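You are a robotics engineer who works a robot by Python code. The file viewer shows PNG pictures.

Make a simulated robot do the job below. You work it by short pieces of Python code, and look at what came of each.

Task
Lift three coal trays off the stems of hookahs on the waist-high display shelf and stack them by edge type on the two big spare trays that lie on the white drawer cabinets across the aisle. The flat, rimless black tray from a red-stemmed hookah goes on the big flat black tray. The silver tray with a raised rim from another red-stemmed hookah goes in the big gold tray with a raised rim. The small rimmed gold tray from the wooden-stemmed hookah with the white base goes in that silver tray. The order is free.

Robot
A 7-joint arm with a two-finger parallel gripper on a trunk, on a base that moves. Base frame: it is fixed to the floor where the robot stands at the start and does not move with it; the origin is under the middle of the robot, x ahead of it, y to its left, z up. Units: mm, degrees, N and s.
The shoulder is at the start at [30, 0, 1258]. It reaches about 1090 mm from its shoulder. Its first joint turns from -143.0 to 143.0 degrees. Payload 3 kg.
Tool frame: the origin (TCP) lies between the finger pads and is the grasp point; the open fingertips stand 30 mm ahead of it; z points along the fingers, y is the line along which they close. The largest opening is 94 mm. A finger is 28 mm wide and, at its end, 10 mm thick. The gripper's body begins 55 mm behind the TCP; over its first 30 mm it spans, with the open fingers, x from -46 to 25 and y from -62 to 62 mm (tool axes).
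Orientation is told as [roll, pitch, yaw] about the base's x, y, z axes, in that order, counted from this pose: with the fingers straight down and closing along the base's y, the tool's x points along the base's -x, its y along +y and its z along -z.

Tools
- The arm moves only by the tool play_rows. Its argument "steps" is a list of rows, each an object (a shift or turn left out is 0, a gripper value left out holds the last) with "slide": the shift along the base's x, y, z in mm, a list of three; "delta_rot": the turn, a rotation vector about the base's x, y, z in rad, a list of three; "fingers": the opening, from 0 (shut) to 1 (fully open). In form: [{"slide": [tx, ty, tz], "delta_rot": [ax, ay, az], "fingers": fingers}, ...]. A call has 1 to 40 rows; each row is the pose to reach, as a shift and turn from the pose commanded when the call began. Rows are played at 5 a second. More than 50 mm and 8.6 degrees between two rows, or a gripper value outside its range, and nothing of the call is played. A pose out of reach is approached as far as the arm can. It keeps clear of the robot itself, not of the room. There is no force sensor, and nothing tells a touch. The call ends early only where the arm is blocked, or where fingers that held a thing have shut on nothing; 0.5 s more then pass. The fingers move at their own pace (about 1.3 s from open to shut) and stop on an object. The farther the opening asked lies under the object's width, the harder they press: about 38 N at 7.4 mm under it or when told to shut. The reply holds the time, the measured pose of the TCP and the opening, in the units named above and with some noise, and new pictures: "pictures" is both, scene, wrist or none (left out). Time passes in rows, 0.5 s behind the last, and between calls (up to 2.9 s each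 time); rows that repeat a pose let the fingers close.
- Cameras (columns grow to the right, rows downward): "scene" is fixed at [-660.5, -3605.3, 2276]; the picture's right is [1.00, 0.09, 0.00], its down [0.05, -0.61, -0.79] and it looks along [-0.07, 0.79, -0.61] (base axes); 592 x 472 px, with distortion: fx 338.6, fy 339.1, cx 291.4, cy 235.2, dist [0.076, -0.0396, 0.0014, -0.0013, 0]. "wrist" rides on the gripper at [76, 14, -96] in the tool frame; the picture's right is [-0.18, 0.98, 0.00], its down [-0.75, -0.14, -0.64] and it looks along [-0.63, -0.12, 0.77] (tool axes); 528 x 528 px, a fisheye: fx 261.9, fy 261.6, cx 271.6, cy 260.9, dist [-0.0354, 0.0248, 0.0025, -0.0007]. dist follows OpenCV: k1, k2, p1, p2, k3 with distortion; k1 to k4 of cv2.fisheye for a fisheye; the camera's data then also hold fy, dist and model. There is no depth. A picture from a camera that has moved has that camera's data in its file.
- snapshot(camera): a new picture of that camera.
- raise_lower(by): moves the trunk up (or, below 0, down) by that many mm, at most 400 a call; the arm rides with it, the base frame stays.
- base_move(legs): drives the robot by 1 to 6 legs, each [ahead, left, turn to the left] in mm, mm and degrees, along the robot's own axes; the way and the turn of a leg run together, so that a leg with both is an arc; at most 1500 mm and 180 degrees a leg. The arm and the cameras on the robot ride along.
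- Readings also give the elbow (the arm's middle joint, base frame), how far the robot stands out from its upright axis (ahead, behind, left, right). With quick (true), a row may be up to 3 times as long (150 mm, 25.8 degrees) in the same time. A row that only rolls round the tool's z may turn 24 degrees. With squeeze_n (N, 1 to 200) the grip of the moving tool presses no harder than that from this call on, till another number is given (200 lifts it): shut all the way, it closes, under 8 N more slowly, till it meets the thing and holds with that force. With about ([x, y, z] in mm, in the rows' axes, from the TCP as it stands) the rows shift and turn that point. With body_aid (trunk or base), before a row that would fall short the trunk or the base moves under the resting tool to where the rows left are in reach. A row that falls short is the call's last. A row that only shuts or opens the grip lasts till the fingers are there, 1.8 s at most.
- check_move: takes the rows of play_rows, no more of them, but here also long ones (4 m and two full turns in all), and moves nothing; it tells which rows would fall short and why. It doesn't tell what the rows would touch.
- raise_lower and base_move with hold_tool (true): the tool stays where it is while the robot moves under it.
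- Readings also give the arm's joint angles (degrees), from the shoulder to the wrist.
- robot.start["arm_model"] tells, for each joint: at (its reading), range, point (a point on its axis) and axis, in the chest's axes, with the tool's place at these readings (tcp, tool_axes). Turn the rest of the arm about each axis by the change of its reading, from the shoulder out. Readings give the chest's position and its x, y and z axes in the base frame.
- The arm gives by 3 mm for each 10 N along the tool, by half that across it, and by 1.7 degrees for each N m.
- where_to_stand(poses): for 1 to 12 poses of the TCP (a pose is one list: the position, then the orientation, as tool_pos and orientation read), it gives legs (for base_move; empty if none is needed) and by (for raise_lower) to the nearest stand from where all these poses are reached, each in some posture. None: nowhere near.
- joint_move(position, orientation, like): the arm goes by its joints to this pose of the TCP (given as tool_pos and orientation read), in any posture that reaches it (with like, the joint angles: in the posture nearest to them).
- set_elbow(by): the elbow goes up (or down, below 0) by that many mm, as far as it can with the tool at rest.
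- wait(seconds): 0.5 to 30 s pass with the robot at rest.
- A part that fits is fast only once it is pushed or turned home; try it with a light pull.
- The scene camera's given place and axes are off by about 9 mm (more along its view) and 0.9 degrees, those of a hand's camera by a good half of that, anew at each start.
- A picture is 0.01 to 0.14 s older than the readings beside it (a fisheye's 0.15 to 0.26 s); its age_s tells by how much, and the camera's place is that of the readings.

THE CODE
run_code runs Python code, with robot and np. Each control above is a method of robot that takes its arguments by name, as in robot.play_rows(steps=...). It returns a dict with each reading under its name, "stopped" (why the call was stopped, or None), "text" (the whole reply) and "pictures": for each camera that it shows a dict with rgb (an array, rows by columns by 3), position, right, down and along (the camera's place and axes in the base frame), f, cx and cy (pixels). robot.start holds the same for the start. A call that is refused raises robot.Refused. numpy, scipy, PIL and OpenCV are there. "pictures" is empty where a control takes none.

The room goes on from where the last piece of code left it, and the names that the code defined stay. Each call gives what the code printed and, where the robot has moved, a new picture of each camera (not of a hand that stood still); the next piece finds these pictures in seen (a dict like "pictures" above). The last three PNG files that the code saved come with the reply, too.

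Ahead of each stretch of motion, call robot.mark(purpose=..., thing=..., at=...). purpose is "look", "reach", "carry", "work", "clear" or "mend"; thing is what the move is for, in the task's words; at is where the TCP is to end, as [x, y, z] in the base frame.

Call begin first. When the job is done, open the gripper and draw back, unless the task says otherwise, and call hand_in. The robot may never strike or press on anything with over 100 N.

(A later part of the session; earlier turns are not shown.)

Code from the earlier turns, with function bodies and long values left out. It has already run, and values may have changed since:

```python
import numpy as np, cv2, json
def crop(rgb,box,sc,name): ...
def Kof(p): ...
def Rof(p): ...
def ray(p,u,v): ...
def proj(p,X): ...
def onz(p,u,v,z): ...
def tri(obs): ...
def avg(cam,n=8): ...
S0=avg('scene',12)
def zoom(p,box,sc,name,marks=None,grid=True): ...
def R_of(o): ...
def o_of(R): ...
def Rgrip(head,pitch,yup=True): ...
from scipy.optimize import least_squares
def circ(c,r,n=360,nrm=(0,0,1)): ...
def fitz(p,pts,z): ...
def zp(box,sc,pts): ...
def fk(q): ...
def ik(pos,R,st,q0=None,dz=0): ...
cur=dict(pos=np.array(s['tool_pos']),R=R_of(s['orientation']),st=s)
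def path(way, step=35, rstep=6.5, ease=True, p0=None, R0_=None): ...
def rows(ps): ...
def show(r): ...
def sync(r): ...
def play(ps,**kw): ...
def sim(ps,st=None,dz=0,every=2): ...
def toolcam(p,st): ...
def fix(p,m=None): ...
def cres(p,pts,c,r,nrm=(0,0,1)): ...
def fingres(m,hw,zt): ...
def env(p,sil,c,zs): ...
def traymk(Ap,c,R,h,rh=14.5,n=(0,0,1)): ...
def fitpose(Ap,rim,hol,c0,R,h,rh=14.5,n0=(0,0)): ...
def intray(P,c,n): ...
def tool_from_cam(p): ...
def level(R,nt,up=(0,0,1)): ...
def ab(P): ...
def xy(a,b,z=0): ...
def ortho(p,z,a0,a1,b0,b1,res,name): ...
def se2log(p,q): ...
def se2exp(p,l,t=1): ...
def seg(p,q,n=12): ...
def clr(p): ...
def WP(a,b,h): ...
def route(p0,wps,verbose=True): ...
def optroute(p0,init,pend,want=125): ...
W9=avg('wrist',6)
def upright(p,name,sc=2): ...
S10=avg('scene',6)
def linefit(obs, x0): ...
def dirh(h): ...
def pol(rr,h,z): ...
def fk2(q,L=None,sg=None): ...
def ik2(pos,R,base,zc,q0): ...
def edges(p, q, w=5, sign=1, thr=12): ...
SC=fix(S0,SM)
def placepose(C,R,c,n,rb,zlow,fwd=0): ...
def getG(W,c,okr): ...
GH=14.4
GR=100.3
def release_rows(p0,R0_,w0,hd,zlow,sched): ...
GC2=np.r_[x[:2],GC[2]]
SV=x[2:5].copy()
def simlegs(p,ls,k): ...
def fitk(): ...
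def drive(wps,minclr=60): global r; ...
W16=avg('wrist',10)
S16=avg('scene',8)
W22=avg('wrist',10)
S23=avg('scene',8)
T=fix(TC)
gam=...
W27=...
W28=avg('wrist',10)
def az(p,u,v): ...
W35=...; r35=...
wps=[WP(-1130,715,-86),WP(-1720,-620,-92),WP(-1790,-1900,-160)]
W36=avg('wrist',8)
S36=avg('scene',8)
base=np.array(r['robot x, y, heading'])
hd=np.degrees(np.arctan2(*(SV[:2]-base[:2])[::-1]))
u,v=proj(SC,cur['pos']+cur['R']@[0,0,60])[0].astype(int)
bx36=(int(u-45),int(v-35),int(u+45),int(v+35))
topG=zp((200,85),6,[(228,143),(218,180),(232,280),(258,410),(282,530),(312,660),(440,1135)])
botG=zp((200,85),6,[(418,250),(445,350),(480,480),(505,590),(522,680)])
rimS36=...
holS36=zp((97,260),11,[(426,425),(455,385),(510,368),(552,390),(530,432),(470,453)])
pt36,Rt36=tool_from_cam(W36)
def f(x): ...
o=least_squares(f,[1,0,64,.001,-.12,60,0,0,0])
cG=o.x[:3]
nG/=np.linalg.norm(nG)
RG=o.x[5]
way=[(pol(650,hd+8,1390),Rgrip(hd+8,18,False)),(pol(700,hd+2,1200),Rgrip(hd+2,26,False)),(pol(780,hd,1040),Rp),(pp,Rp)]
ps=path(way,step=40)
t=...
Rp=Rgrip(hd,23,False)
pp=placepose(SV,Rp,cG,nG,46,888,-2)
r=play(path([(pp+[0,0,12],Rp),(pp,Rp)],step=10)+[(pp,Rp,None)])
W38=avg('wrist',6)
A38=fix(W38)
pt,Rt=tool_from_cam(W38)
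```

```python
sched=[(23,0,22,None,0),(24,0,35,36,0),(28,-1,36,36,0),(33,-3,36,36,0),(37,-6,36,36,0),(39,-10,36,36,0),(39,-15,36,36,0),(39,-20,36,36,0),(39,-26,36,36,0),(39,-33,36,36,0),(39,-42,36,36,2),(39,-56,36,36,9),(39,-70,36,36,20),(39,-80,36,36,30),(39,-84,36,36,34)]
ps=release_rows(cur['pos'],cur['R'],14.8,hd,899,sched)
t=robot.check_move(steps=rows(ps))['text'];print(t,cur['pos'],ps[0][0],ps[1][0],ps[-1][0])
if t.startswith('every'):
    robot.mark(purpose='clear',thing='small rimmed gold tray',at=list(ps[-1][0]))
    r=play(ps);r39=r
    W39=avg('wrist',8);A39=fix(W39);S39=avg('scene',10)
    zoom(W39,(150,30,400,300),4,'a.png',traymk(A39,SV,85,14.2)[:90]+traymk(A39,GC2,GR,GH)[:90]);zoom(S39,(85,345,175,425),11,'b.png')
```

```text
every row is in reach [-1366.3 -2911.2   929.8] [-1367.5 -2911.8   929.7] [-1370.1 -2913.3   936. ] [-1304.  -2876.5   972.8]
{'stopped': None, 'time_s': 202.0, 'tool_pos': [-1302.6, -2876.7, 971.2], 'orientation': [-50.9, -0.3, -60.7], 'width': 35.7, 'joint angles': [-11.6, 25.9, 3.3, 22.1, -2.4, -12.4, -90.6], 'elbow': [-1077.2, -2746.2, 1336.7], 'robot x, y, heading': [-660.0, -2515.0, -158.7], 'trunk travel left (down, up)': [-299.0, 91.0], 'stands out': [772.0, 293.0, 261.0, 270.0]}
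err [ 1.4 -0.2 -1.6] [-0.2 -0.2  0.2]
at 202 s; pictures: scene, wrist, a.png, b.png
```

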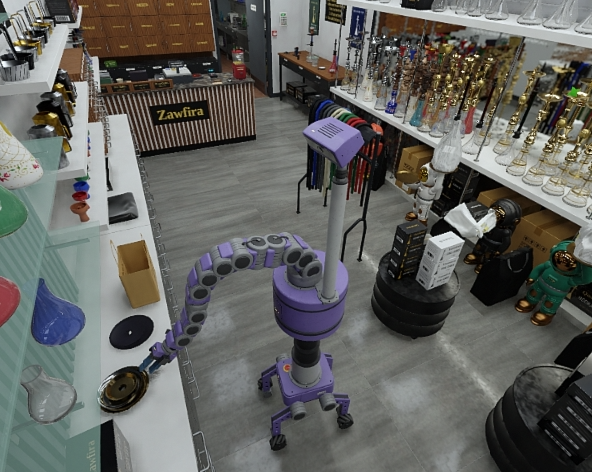

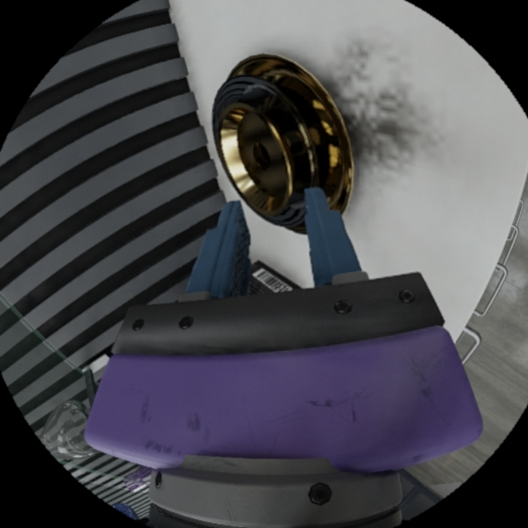

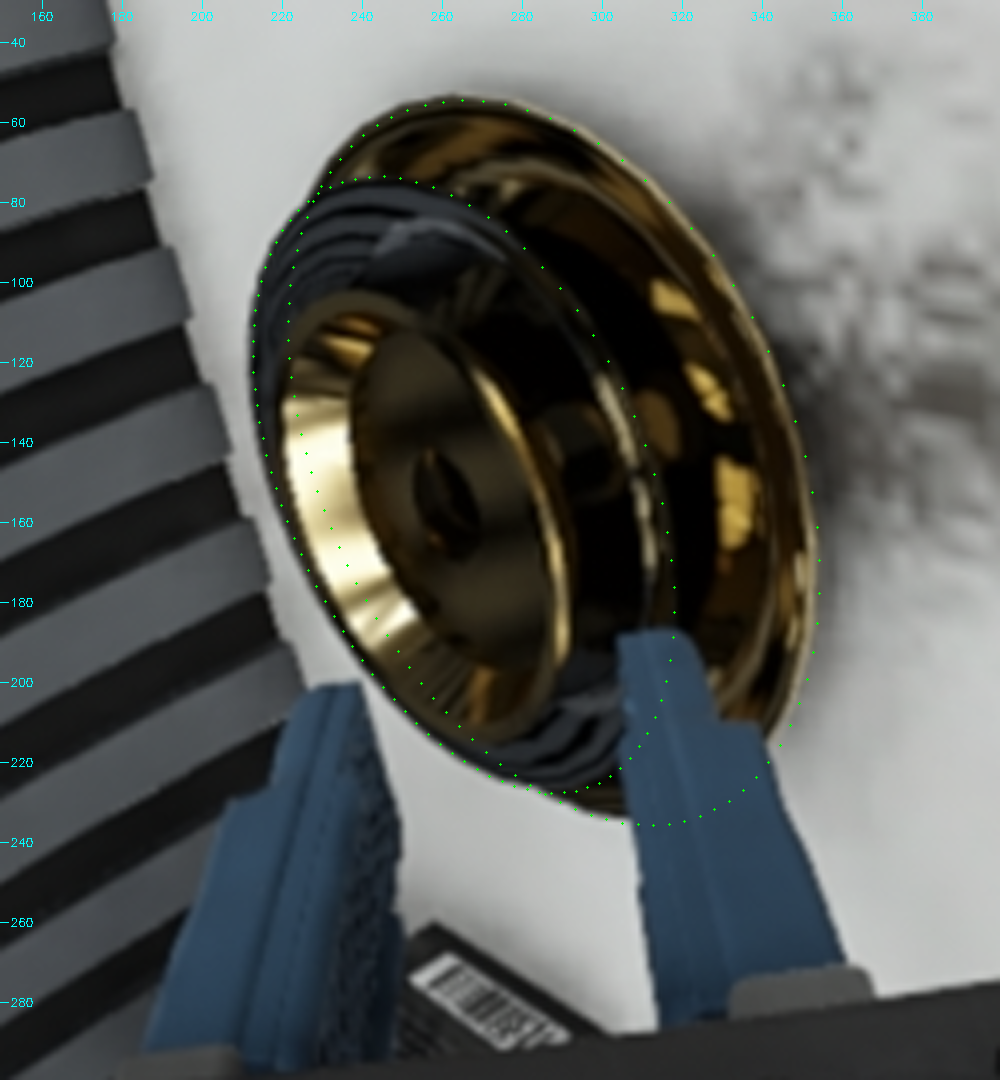

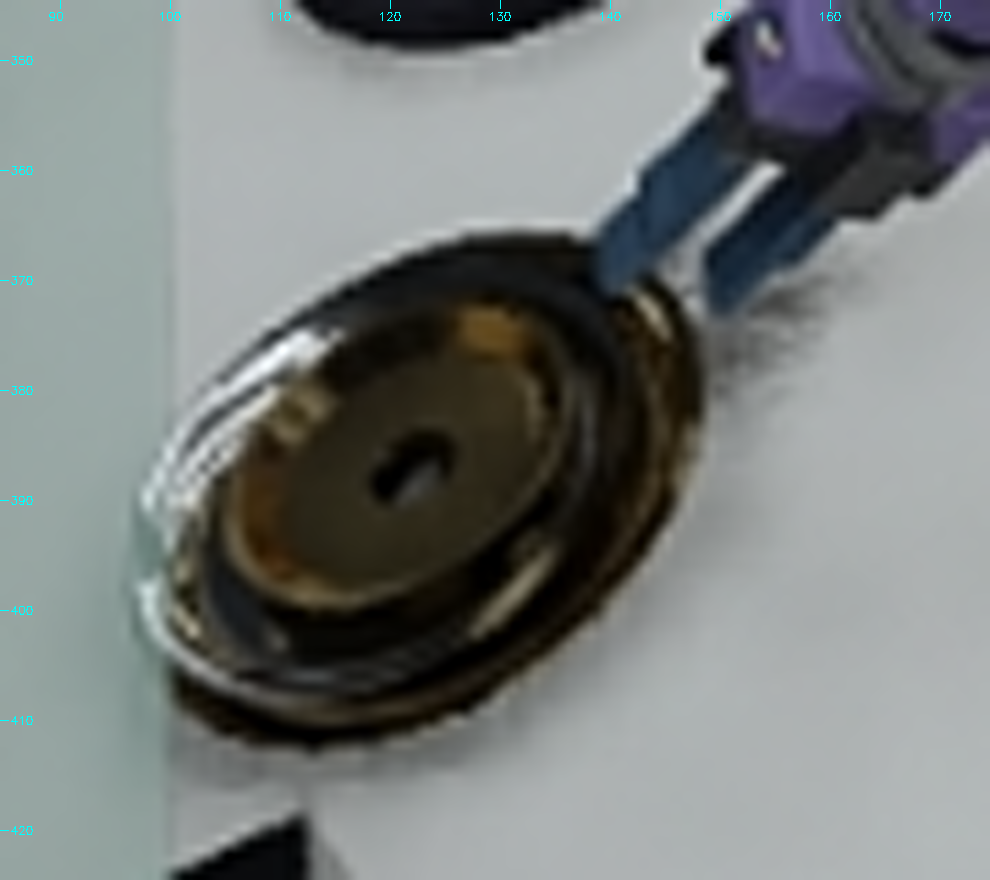

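```python
b=(150,30)
g39=zp(b,4,[(280,410),(290,345),(320,302),(365,290),(420,315),(480,372),(530,460),(565,570),(571,650),(555,710),(515,742),(470,738),(410,700),(350,630),(300,520)]);h39=zp(b,4,[(412,470),(430,445),(465,470),(484,520),(470,555),(435,545)])
def f(x):
    n=np.array([x[3],x[4],1.]);n/=np.linalg.norm(n);return np.r_[cres(A39,g39,x[:3]+14.7*n,RG,n),cres(A39,h39,x[:3],14.7,n)]
o=least_squares(f,[*SV[:2],888,.001,.001]);print(o.x[:3],np.degrees(o.x[3:]),'rel to silver',o.x[:3]-SV,np.abs(o.fun).max())
pe=pol(660,hd,1090)
ps=path([(pe,Rgrip(hd,39,False),1.0)],step=30)
t=robot.check_move(steps=rows(ps))['text'];print(t)
if t.startswith('every'):
    robot.mark(purpose='clear',thing='small rimmed gold tray',at=list(pe))
    r=play(ps)
    S40=avg('scene',12);W40=avg('wrist',6)
    zoom(np.hstack([S0['rgb'][20:240,330:592],S40['rgb'][20:240,330:592]]),(0,0,524,220),3,'a.png',grid=False)
    d=np.abs(S40['rgb'].astype(int)-S10['rgb'].astype(int)).max(2)
    zoom(np.clip(d*4,0,255).astype(np.uint8)[...,None].repeat(3,2),(0,0,592,472),2,'b.png')
    zoom(gam(S40),(80,230,200,430),5,'c.png')
```

```text
[-1410.8 -2934.3   888.4] [-0.9 -0.5] rel to silver [ 9.7  4.8 13. ] 1.510434449341457
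every row is in reach
{'stopped': None, 'time_s': 204.0, 'tool_pos': [-1234.9, -2836.3, 1089.3], 'orientation': [-50.8, -0.2, -60.8], 'width': 94.0, 'joint angles': [-10.1, 17.7, 4.3, 30.2, -0.6, -14.9, -96.3], 'elbow': [-1040.1, -2706.2, 1459.7], 'robot x, y, heading': [-659.9, -2514.9, -158.7], 'trunk travel left (down, up)': [-299.0, 91.0], 'stands out': [712.0, 293.0, 261.0, 270.0]}
err [ 1.5  0.1 -0.7] [-0.1 -0.3  0.1]
at 204 s; pictures: scene, wrist, a.png, b.png, c.png
```

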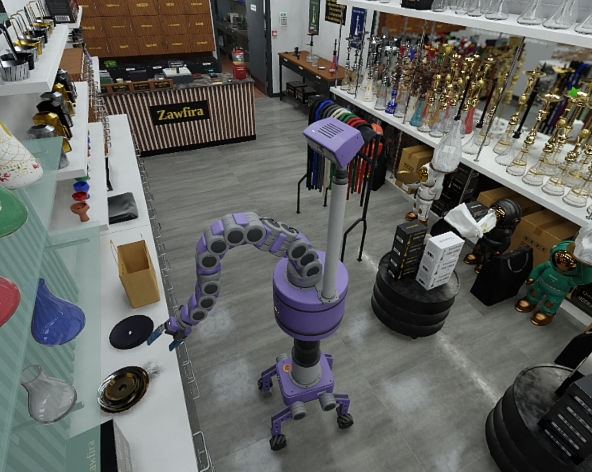

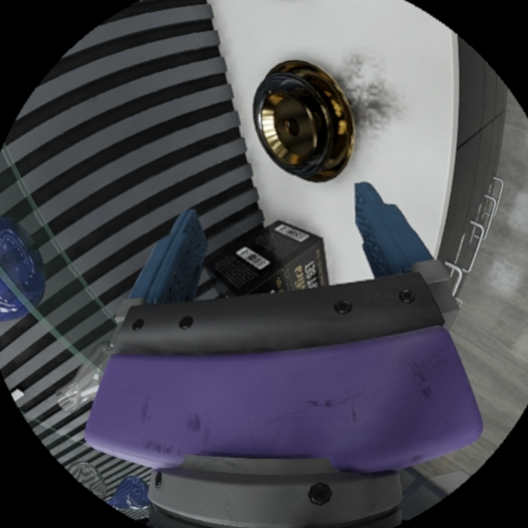

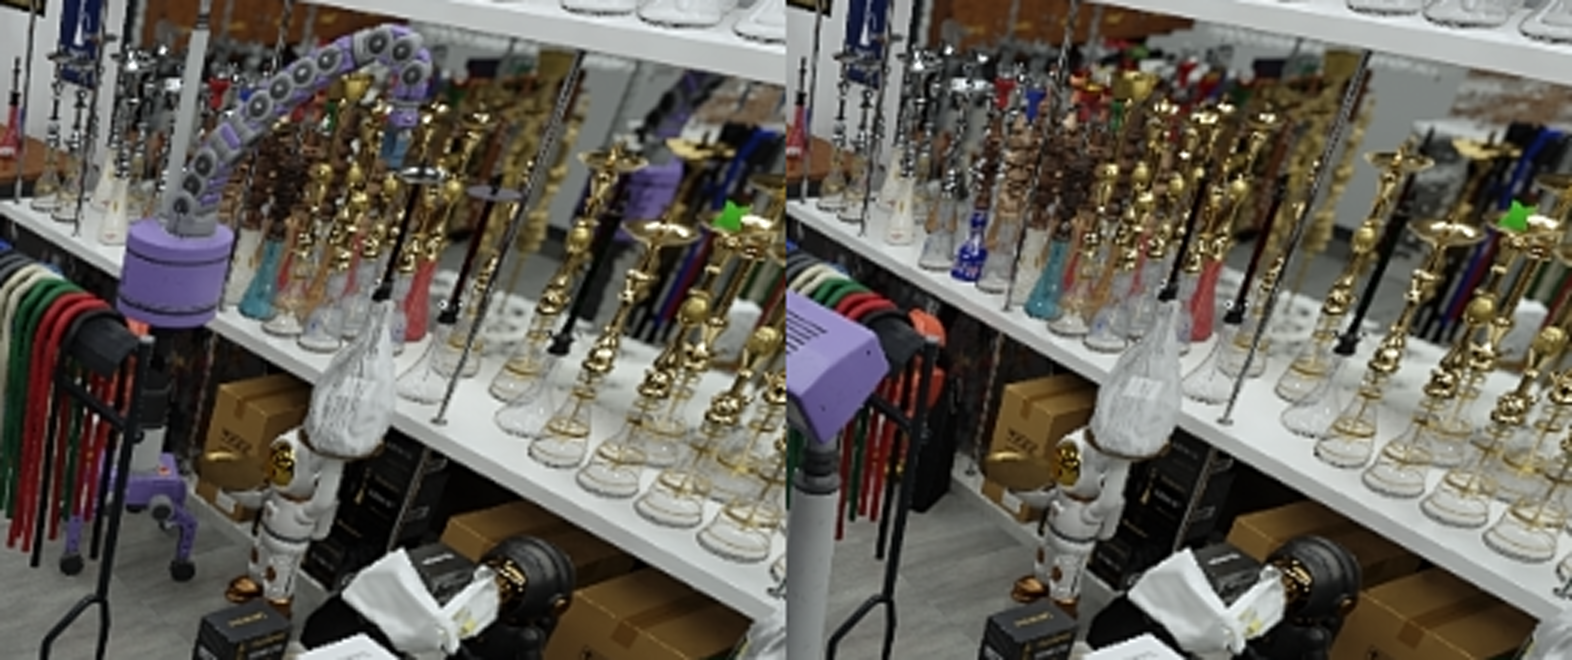

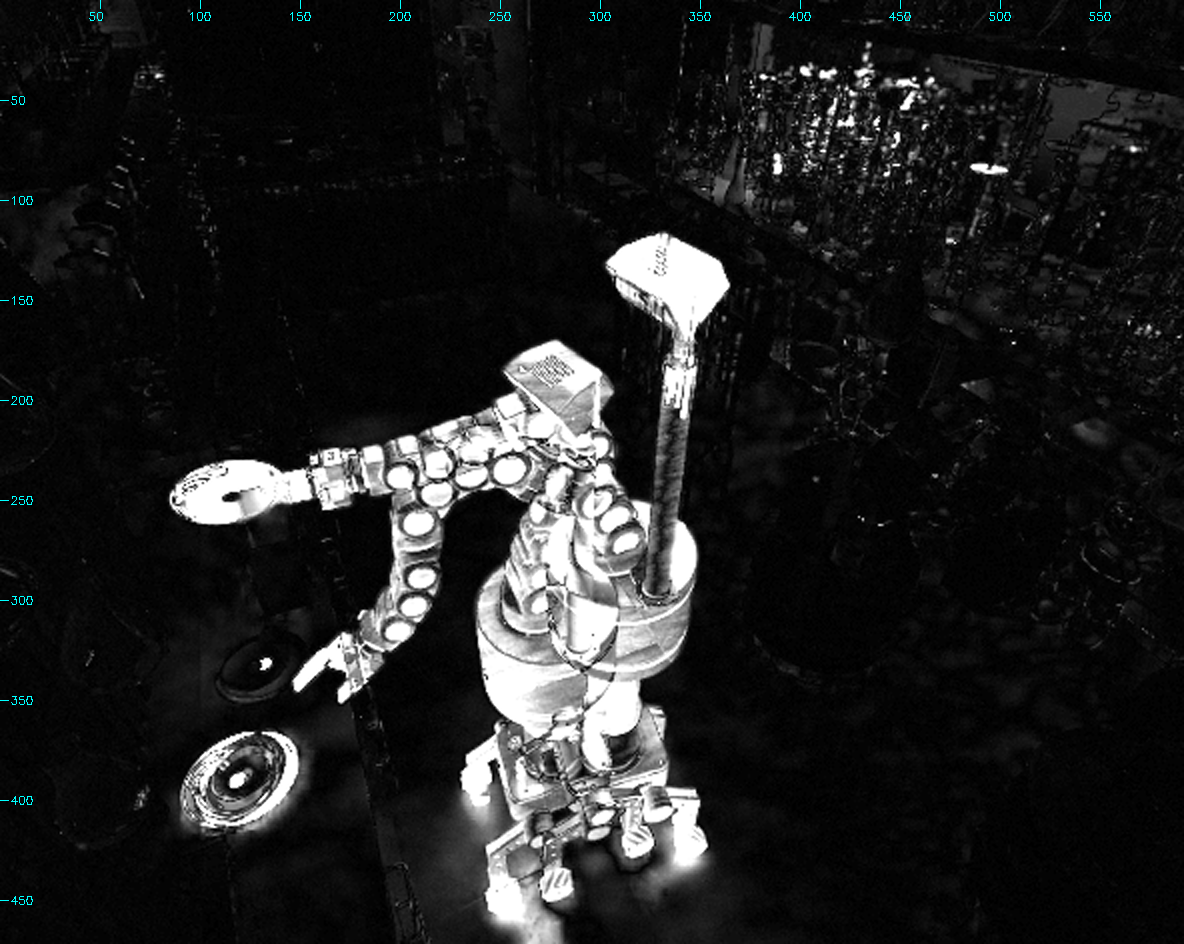

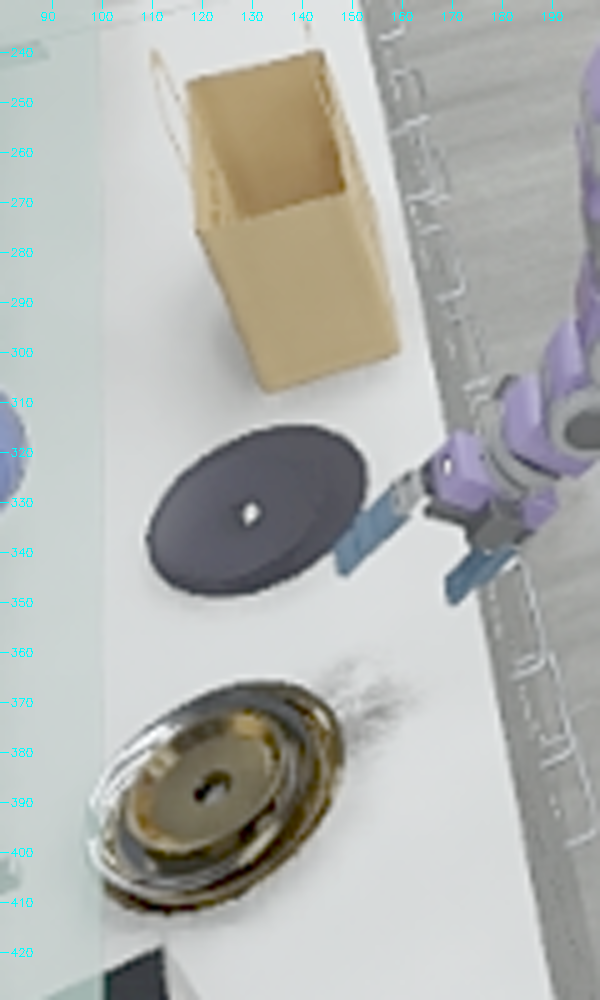

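```python
def tile(W,P,h=22):
    u,v=proj(fix(W) if W['model']=='fisheye' else SC,P)[0];return cv2.getRectSubPix(W['rgb'],(2*h,2*h),(float(u),float(v)))
Pb=[860,-185,1090];Ps=[709,7,1090];Pw=[397,676,1120]
im=np.vstack([np.hstack([tile(W,P) for W in Ws]) for P,Ws in ((Pb,(W9,W16,W22,S0,S40)),(Ps,(W9,W16,W22,S0,S40)),(Pw,(W22,W28,W35,S0,S40)))])
zoom(im,(0,0,220,132),7,'a.png',grid=False)
print(proj(fix(W22),[[824.6,-212.4,1099.9],Pb]),proj(fix(W27),[[824.6,-212.4,1099.9],Pb]))
zoom(np.hstack([tile(S,Pb,12) for S in (S0,S10,S16,S23,S40)]),(0,0,120,24),13,'b.png',grid=False)
```

```text
[[359.  -14.5]
 [360.3  -5.8]] [[339.8 251.2]
 [340.8 254.8]]
at 204 s; pictures: a.png, b.png
```

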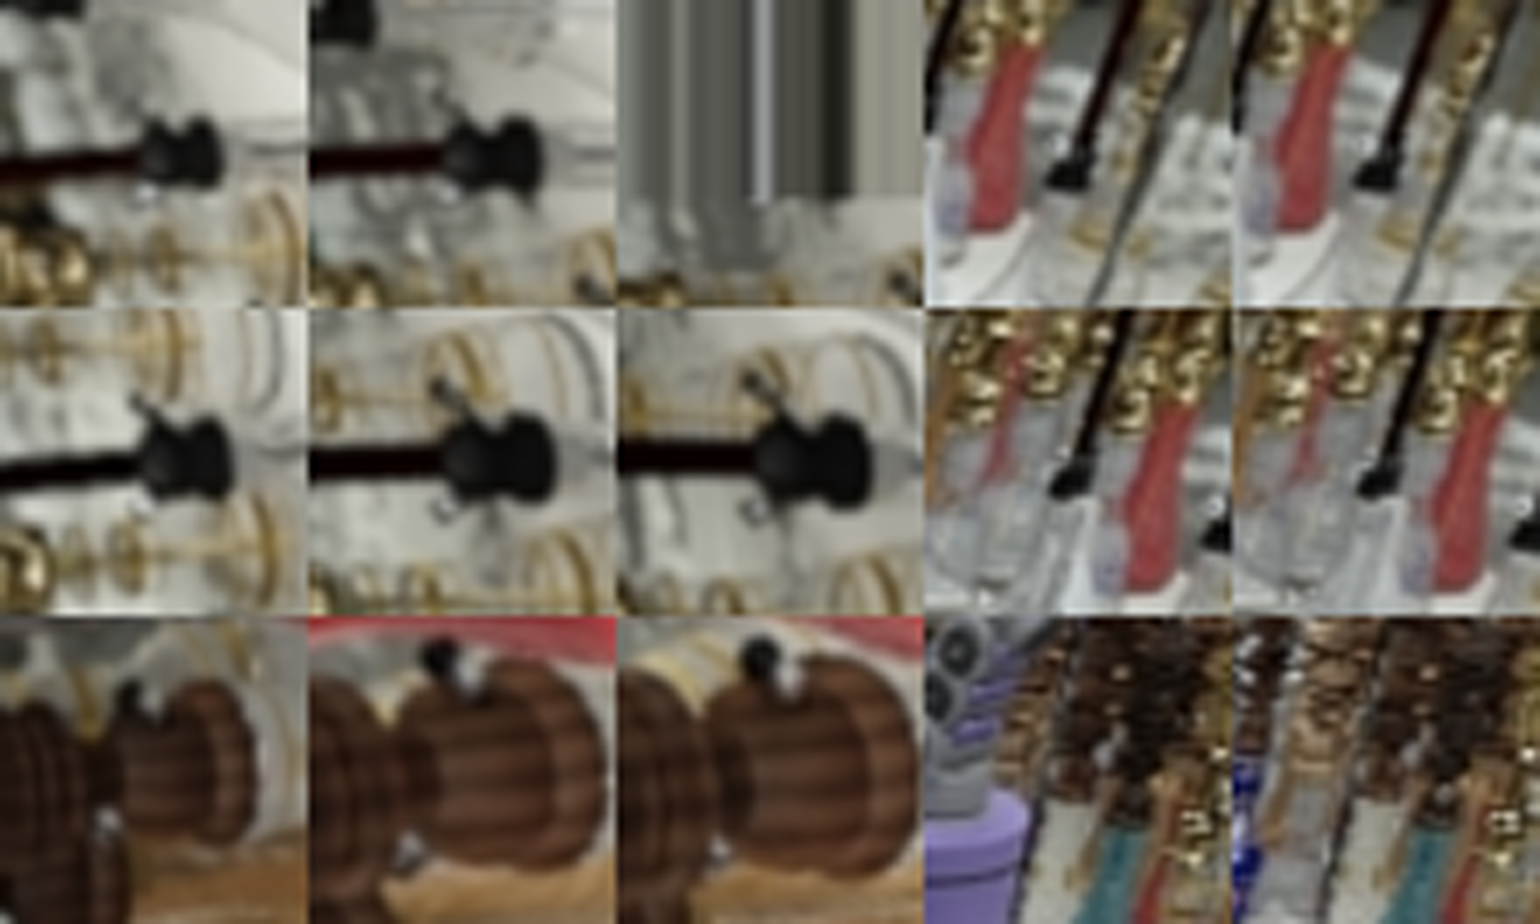

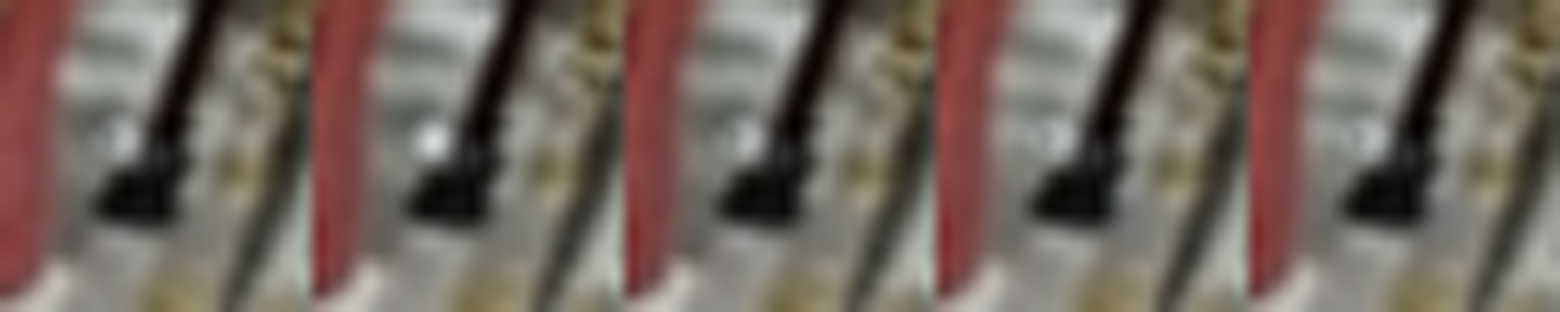

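Request:
hand_in()

```text
Handed in.
```

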